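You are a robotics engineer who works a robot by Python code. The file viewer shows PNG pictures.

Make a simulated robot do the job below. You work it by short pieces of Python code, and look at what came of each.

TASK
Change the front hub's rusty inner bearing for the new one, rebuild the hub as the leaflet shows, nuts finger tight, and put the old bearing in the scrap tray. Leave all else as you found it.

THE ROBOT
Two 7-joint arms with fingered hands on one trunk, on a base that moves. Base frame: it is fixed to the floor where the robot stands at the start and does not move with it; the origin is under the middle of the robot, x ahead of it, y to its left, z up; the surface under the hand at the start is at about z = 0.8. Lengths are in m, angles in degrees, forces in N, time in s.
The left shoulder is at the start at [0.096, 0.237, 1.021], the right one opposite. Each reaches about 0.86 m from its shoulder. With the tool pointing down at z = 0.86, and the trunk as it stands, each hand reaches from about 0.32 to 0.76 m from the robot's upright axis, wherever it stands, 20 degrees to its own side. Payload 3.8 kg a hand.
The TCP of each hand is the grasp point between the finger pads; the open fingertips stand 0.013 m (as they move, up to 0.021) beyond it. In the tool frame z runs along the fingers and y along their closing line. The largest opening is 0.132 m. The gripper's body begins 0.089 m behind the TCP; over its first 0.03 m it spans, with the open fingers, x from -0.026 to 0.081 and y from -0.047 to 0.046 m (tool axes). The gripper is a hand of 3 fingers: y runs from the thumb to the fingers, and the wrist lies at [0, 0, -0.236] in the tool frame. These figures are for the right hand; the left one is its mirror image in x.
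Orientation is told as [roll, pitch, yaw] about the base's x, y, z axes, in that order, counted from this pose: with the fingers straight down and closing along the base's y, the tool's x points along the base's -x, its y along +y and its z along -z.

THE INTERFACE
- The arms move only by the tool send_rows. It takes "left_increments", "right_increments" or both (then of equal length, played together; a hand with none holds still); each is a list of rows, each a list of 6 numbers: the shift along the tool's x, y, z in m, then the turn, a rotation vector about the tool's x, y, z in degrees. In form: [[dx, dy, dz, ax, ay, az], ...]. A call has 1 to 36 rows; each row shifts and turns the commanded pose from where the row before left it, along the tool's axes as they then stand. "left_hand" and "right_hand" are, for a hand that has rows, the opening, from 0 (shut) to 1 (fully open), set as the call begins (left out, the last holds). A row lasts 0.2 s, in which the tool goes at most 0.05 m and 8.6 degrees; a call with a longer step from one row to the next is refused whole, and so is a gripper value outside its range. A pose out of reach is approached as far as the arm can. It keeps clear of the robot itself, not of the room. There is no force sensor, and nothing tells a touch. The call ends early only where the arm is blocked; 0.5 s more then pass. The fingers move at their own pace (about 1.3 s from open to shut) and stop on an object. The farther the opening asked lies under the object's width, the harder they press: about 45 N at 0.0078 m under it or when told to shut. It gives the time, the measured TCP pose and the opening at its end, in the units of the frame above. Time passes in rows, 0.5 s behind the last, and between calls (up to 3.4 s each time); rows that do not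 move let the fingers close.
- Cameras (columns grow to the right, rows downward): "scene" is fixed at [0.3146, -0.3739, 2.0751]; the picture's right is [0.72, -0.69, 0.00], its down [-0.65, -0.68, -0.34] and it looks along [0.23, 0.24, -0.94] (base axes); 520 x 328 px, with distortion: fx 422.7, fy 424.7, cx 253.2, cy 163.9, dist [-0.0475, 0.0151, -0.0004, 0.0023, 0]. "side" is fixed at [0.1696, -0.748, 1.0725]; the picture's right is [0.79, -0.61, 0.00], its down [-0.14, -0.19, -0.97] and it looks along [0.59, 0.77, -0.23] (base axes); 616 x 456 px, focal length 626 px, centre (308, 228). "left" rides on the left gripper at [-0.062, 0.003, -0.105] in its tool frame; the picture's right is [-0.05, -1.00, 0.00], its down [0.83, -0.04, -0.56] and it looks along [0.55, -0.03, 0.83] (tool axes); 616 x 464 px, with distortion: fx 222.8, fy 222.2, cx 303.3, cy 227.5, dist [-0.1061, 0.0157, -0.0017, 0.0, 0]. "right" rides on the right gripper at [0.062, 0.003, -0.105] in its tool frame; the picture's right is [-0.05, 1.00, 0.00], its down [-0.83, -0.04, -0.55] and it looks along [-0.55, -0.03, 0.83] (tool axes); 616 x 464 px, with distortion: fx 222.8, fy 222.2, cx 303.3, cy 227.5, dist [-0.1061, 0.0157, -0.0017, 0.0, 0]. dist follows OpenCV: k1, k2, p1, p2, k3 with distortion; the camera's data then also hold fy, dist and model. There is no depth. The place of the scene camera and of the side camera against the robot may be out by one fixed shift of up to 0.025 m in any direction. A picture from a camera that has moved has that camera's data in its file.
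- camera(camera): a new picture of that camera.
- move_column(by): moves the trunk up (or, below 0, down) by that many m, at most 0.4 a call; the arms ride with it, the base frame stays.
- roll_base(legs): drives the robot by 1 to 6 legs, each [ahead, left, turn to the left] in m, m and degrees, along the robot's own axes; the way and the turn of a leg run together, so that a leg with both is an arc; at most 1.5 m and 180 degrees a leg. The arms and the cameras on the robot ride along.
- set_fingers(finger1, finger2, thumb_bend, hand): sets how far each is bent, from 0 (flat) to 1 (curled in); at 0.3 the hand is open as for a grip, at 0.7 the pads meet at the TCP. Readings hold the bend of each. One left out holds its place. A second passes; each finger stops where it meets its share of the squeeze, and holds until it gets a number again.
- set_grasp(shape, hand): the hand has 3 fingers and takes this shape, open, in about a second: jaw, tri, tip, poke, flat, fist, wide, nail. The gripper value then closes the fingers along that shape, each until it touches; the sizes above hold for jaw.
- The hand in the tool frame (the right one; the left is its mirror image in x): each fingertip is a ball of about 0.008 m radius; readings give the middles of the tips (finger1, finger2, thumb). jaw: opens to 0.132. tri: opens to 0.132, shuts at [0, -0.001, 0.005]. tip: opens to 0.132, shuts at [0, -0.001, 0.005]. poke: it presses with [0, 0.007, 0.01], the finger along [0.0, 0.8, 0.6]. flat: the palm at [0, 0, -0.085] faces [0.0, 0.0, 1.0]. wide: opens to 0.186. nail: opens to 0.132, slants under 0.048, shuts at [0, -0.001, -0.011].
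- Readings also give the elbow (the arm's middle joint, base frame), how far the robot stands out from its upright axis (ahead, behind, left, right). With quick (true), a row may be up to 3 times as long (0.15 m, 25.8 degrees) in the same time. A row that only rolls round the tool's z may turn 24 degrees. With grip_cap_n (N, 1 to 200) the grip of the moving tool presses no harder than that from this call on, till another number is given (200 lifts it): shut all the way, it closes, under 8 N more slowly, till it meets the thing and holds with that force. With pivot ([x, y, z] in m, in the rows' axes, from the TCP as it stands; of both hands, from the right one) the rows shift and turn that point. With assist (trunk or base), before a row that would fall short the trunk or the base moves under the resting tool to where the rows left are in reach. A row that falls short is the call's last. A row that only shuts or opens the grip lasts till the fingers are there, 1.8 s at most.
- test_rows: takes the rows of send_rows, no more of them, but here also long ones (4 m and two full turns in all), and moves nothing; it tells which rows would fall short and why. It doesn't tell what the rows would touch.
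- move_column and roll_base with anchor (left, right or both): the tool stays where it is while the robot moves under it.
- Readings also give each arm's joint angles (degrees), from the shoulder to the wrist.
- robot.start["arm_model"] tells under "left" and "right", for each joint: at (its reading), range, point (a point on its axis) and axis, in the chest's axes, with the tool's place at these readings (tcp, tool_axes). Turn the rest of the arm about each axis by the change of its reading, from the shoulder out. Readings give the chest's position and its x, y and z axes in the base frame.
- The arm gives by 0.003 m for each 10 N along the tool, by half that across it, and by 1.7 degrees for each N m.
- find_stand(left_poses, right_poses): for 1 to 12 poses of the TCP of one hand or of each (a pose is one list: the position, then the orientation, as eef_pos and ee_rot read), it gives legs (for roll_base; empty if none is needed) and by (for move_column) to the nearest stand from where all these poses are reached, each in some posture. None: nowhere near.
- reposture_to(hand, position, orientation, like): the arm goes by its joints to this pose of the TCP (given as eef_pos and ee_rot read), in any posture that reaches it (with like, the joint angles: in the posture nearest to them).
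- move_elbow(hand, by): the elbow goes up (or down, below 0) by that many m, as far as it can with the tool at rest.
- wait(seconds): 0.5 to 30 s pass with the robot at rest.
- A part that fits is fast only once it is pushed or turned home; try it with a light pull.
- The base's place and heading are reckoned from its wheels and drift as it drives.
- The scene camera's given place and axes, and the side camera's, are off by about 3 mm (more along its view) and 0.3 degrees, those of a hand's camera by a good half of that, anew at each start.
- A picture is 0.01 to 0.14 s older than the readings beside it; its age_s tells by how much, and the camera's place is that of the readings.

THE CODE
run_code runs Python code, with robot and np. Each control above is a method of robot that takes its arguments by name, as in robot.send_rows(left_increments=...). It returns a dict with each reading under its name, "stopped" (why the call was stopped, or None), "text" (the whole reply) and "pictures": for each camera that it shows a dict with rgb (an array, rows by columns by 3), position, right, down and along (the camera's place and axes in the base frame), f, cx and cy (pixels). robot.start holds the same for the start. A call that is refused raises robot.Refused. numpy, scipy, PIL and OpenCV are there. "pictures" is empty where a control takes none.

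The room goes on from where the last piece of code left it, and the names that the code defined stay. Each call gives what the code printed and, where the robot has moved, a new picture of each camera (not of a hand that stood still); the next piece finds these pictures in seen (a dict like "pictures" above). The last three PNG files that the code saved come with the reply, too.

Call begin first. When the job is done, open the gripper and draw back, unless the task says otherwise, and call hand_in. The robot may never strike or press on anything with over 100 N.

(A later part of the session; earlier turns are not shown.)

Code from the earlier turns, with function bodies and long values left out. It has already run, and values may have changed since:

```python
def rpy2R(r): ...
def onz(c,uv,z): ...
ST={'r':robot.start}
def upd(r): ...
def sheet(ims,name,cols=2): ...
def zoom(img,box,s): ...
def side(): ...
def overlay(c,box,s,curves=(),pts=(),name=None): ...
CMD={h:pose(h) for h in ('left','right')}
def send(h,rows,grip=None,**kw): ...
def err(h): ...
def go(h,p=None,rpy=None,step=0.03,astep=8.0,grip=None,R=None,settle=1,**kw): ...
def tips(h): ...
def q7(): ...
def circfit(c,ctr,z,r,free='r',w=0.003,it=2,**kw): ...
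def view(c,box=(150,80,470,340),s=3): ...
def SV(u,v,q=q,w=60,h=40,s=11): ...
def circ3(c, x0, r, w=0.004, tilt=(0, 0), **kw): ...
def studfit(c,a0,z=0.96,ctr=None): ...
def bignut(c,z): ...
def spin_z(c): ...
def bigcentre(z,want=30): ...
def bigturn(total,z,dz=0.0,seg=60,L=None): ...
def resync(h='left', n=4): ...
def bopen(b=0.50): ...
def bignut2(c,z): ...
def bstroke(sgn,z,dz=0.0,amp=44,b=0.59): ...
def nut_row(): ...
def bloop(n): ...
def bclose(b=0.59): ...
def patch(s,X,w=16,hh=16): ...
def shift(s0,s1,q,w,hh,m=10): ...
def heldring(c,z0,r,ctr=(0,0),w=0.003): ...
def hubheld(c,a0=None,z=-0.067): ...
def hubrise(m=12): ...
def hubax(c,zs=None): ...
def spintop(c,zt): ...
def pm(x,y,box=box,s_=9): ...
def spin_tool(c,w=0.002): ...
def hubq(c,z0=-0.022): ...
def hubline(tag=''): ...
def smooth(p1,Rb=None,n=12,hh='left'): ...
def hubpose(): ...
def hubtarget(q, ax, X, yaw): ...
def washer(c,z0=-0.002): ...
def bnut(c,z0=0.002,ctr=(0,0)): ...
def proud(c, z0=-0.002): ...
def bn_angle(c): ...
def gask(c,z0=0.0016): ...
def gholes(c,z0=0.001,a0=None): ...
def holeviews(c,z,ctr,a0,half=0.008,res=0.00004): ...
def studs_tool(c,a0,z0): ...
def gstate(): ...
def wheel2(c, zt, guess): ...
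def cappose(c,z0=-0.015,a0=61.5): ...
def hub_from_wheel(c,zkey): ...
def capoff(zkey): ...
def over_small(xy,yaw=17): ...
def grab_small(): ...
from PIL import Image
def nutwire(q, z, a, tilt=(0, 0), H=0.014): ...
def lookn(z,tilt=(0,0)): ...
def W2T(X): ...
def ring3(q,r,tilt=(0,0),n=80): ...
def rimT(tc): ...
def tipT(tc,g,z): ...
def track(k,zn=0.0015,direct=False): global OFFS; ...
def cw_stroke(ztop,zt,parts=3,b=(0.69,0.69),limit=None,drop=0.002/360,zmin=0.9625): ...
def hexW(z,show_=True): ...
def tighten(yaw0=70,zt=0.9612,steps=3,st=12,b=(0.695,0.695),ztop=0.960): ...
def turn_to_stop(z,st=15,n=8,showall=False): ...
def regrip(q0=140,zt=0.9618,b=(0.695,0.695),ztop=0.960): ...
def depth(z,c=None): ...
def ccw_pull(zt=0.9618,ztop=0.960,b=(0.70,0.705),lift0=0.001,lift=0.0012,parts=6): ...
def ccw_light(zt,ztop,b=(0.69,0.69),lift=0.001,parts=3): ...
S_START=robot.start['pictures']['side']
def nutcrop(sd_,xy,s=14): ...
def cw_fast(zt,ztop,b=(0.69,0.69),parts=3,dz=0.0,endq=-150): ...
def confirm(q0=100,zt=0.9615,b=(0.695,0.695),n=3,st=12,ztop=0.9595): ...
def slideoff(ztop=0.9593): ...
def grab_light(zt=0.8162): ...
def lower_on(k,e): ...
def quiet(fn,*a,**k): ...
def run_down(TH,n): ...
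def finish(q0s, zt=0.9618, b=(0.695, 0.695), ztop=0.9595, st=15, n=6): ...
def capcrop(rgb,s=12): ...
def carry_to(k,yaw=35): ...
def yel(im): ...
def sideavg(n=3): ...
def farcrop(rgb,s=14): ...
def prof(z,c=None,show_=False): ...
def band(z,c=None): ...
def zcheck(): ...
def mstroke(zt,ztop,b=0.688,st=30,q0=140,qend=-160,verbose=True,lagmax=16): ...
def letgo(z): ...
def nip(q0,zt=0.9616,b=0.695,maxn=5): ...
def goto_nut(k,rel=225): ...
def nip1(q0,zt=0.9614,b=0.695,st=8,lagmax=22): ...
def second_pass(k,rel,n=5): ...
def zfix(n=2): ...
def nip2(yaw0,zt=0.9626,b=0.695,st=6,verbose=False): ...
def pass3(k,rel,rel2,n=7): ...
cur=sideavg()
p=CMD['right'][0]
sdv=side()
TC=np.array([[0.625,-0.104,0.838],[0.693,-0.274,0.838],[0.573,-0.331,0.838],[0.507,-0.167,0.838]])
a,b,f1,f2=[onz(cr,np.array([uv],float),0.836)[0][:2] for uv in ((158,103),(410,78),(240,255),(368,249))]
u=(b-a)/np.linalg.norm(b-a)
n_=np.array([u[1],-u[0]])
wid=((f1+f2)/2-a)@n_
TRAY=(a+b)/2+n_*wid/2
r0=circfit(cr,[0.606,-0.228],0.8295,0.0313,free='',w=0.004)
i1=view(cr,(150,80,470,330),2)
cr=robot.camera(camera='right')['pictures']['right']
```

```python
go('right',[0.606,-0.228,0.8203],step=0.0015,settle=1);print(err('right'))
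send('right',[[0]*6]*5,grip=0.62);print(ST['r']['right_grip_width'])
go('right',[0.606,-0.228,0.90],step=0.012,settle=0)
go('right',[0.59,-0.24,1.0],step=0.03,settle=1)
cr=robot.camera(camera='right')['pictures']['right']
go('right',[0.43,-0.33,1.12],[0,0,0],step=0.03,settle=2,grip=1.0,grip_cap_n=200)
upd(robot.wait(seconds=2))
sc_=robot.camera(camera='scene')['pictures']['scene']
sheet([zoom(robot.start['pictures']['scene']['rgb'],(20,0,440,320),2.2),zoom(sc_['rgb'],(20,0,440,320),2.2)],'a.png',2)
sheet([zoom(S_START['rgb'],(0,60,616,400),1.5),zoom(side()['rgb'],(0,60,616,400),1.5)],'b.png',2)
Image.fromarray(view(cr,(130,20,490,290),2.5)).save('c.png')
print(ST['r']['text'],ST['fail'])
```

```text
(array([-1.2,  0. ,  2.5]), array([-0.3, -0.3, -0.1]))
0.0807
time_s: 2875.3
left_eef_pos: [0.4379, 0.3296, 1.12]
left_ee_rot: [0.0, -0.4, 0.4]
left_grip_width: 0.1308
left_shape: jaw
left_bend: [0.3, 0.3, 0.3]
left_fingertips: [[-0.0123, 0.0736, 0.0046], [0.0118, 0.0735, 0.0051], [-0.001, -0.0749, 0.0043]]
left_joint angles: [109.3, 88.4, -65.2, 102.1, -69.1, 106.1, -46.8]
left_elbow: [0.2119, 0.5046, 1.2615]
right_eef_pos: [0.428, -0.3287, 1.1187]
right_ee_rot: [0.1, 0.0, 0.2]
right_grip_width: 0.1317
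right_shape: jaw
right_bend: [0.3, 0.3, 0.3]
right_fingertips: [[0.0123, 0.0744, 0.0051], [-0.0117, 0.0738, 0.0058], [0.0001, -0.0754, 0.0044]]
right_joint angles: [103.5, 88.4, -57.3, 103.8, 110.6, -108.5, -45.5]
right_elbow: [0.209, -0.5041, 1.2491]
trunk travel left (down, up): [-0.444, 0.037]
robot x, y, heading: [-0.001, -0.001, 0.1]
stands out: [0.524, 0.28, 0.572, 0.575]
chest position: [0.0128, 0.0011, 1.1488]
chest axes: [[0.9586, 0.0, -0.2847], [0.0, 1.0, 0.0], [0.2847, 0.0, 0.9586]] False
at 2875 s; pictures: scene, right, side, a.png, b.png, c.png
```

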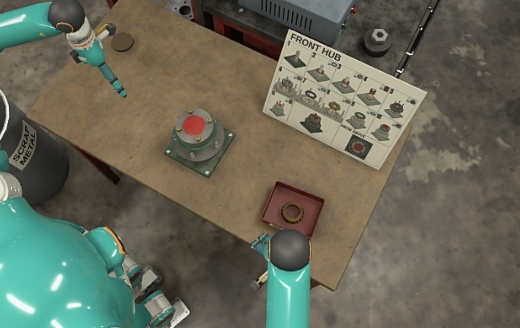

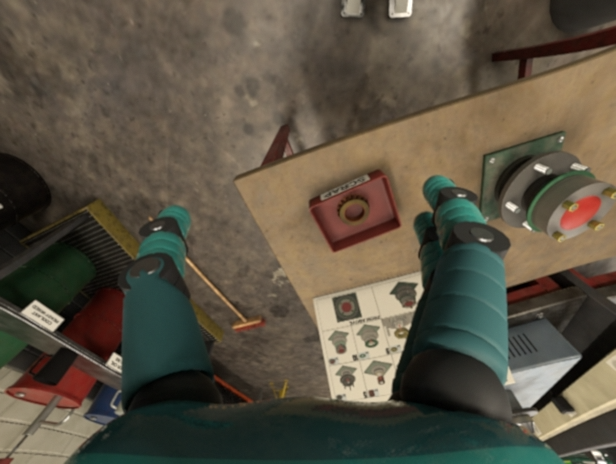

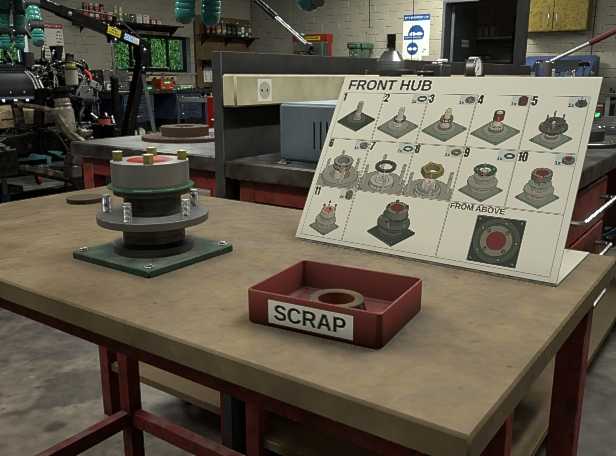

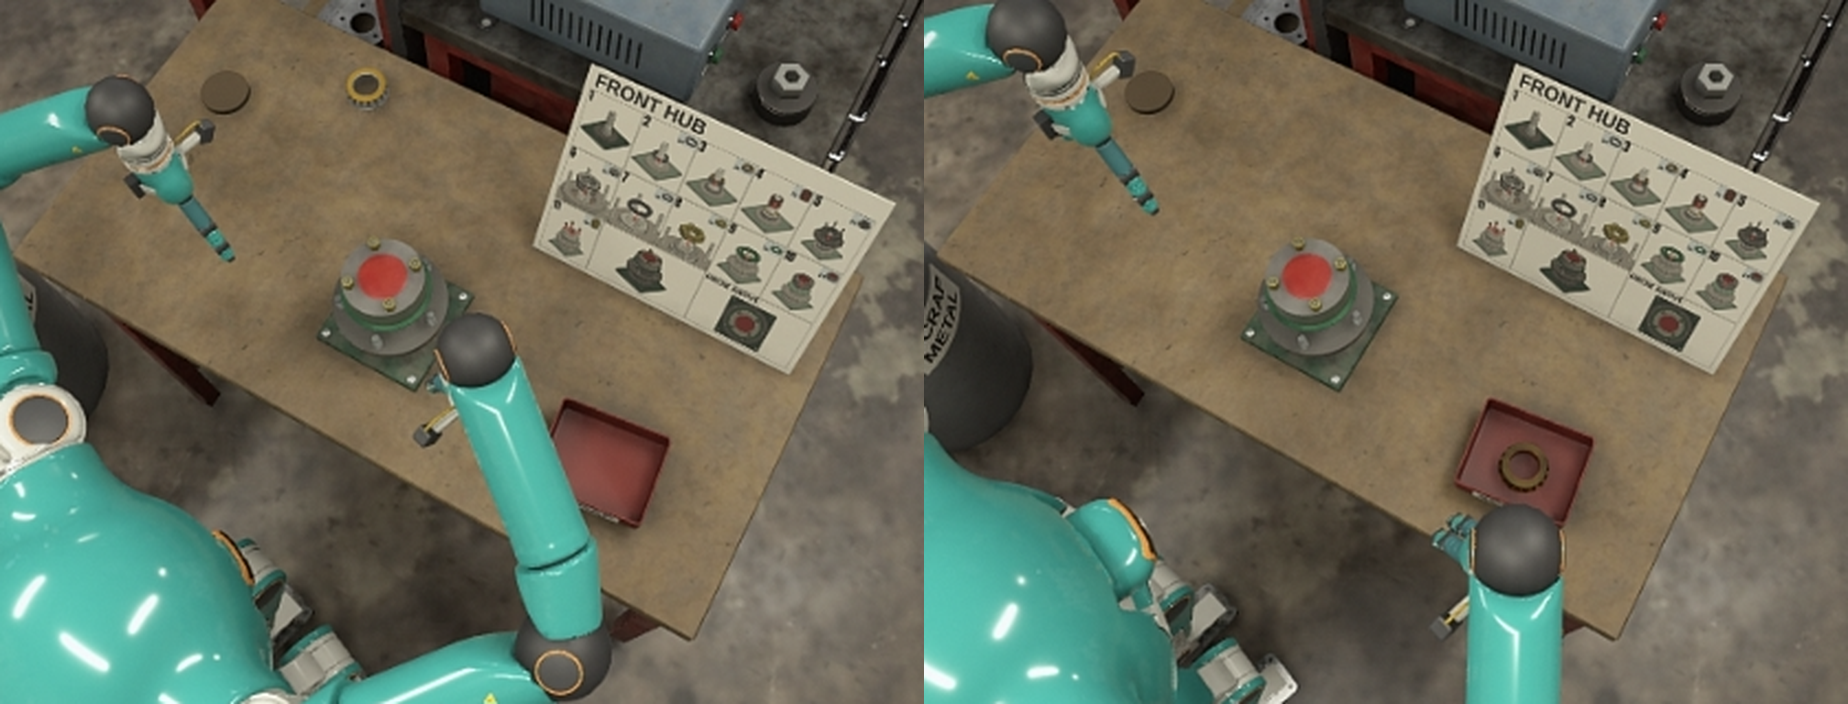

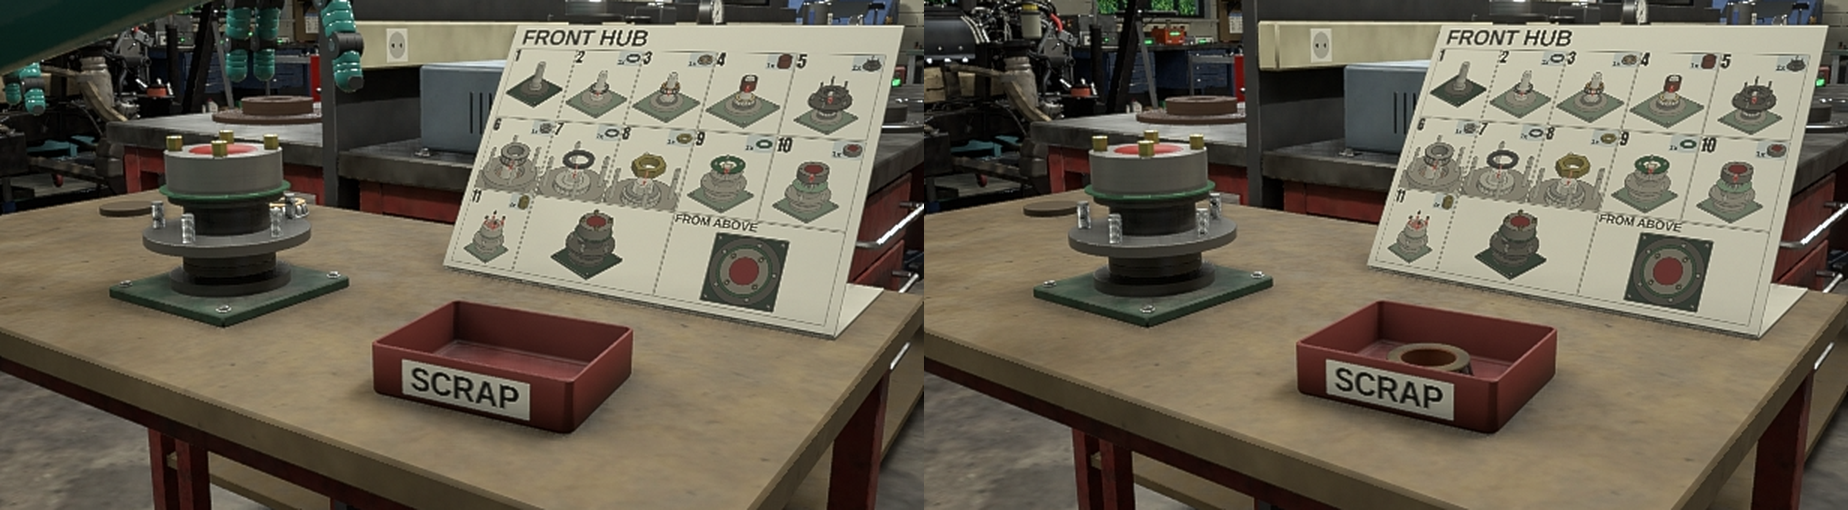

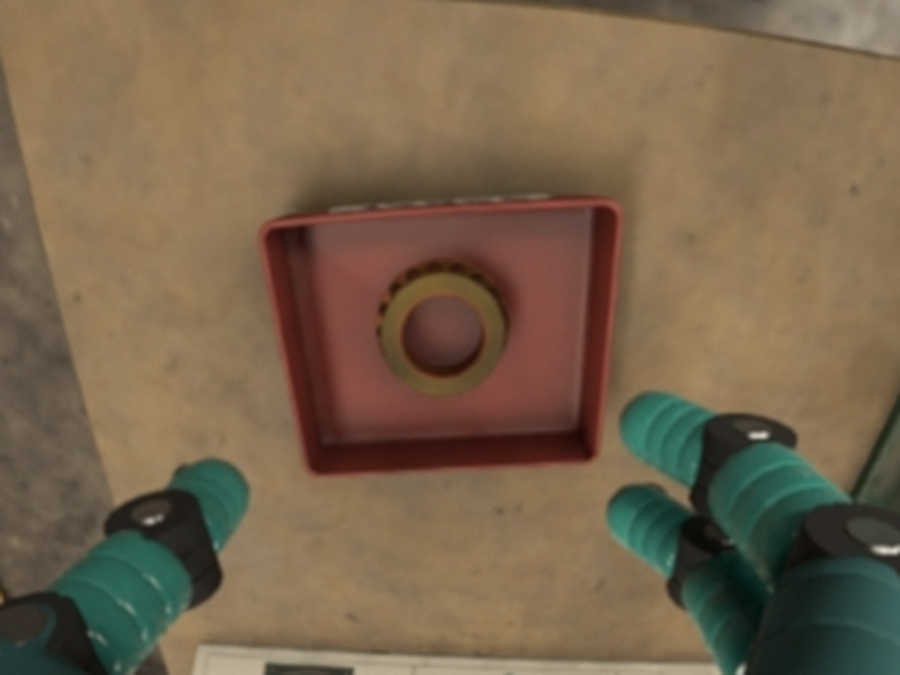

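```python
now=sideavg();sheet([capcrop(S_START['rgb']),capcrop(cur),capcrop(now)],'a.png',1)
```

```text
at 2875 s; pictures: a.png
```

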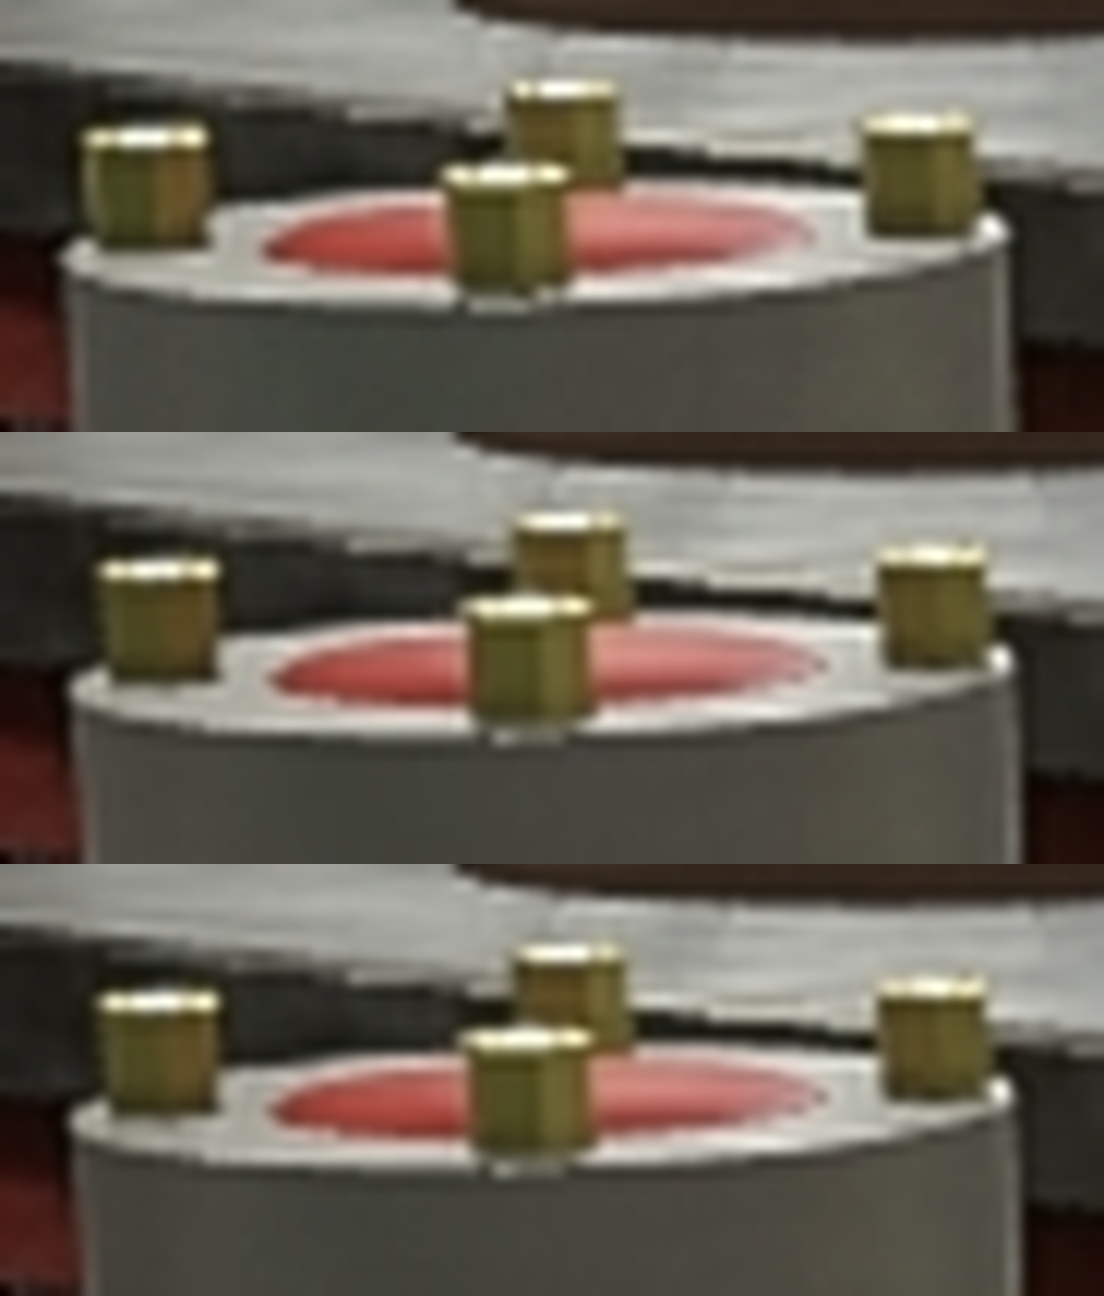

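Request:
hand_in()

```text
Handed in.
```

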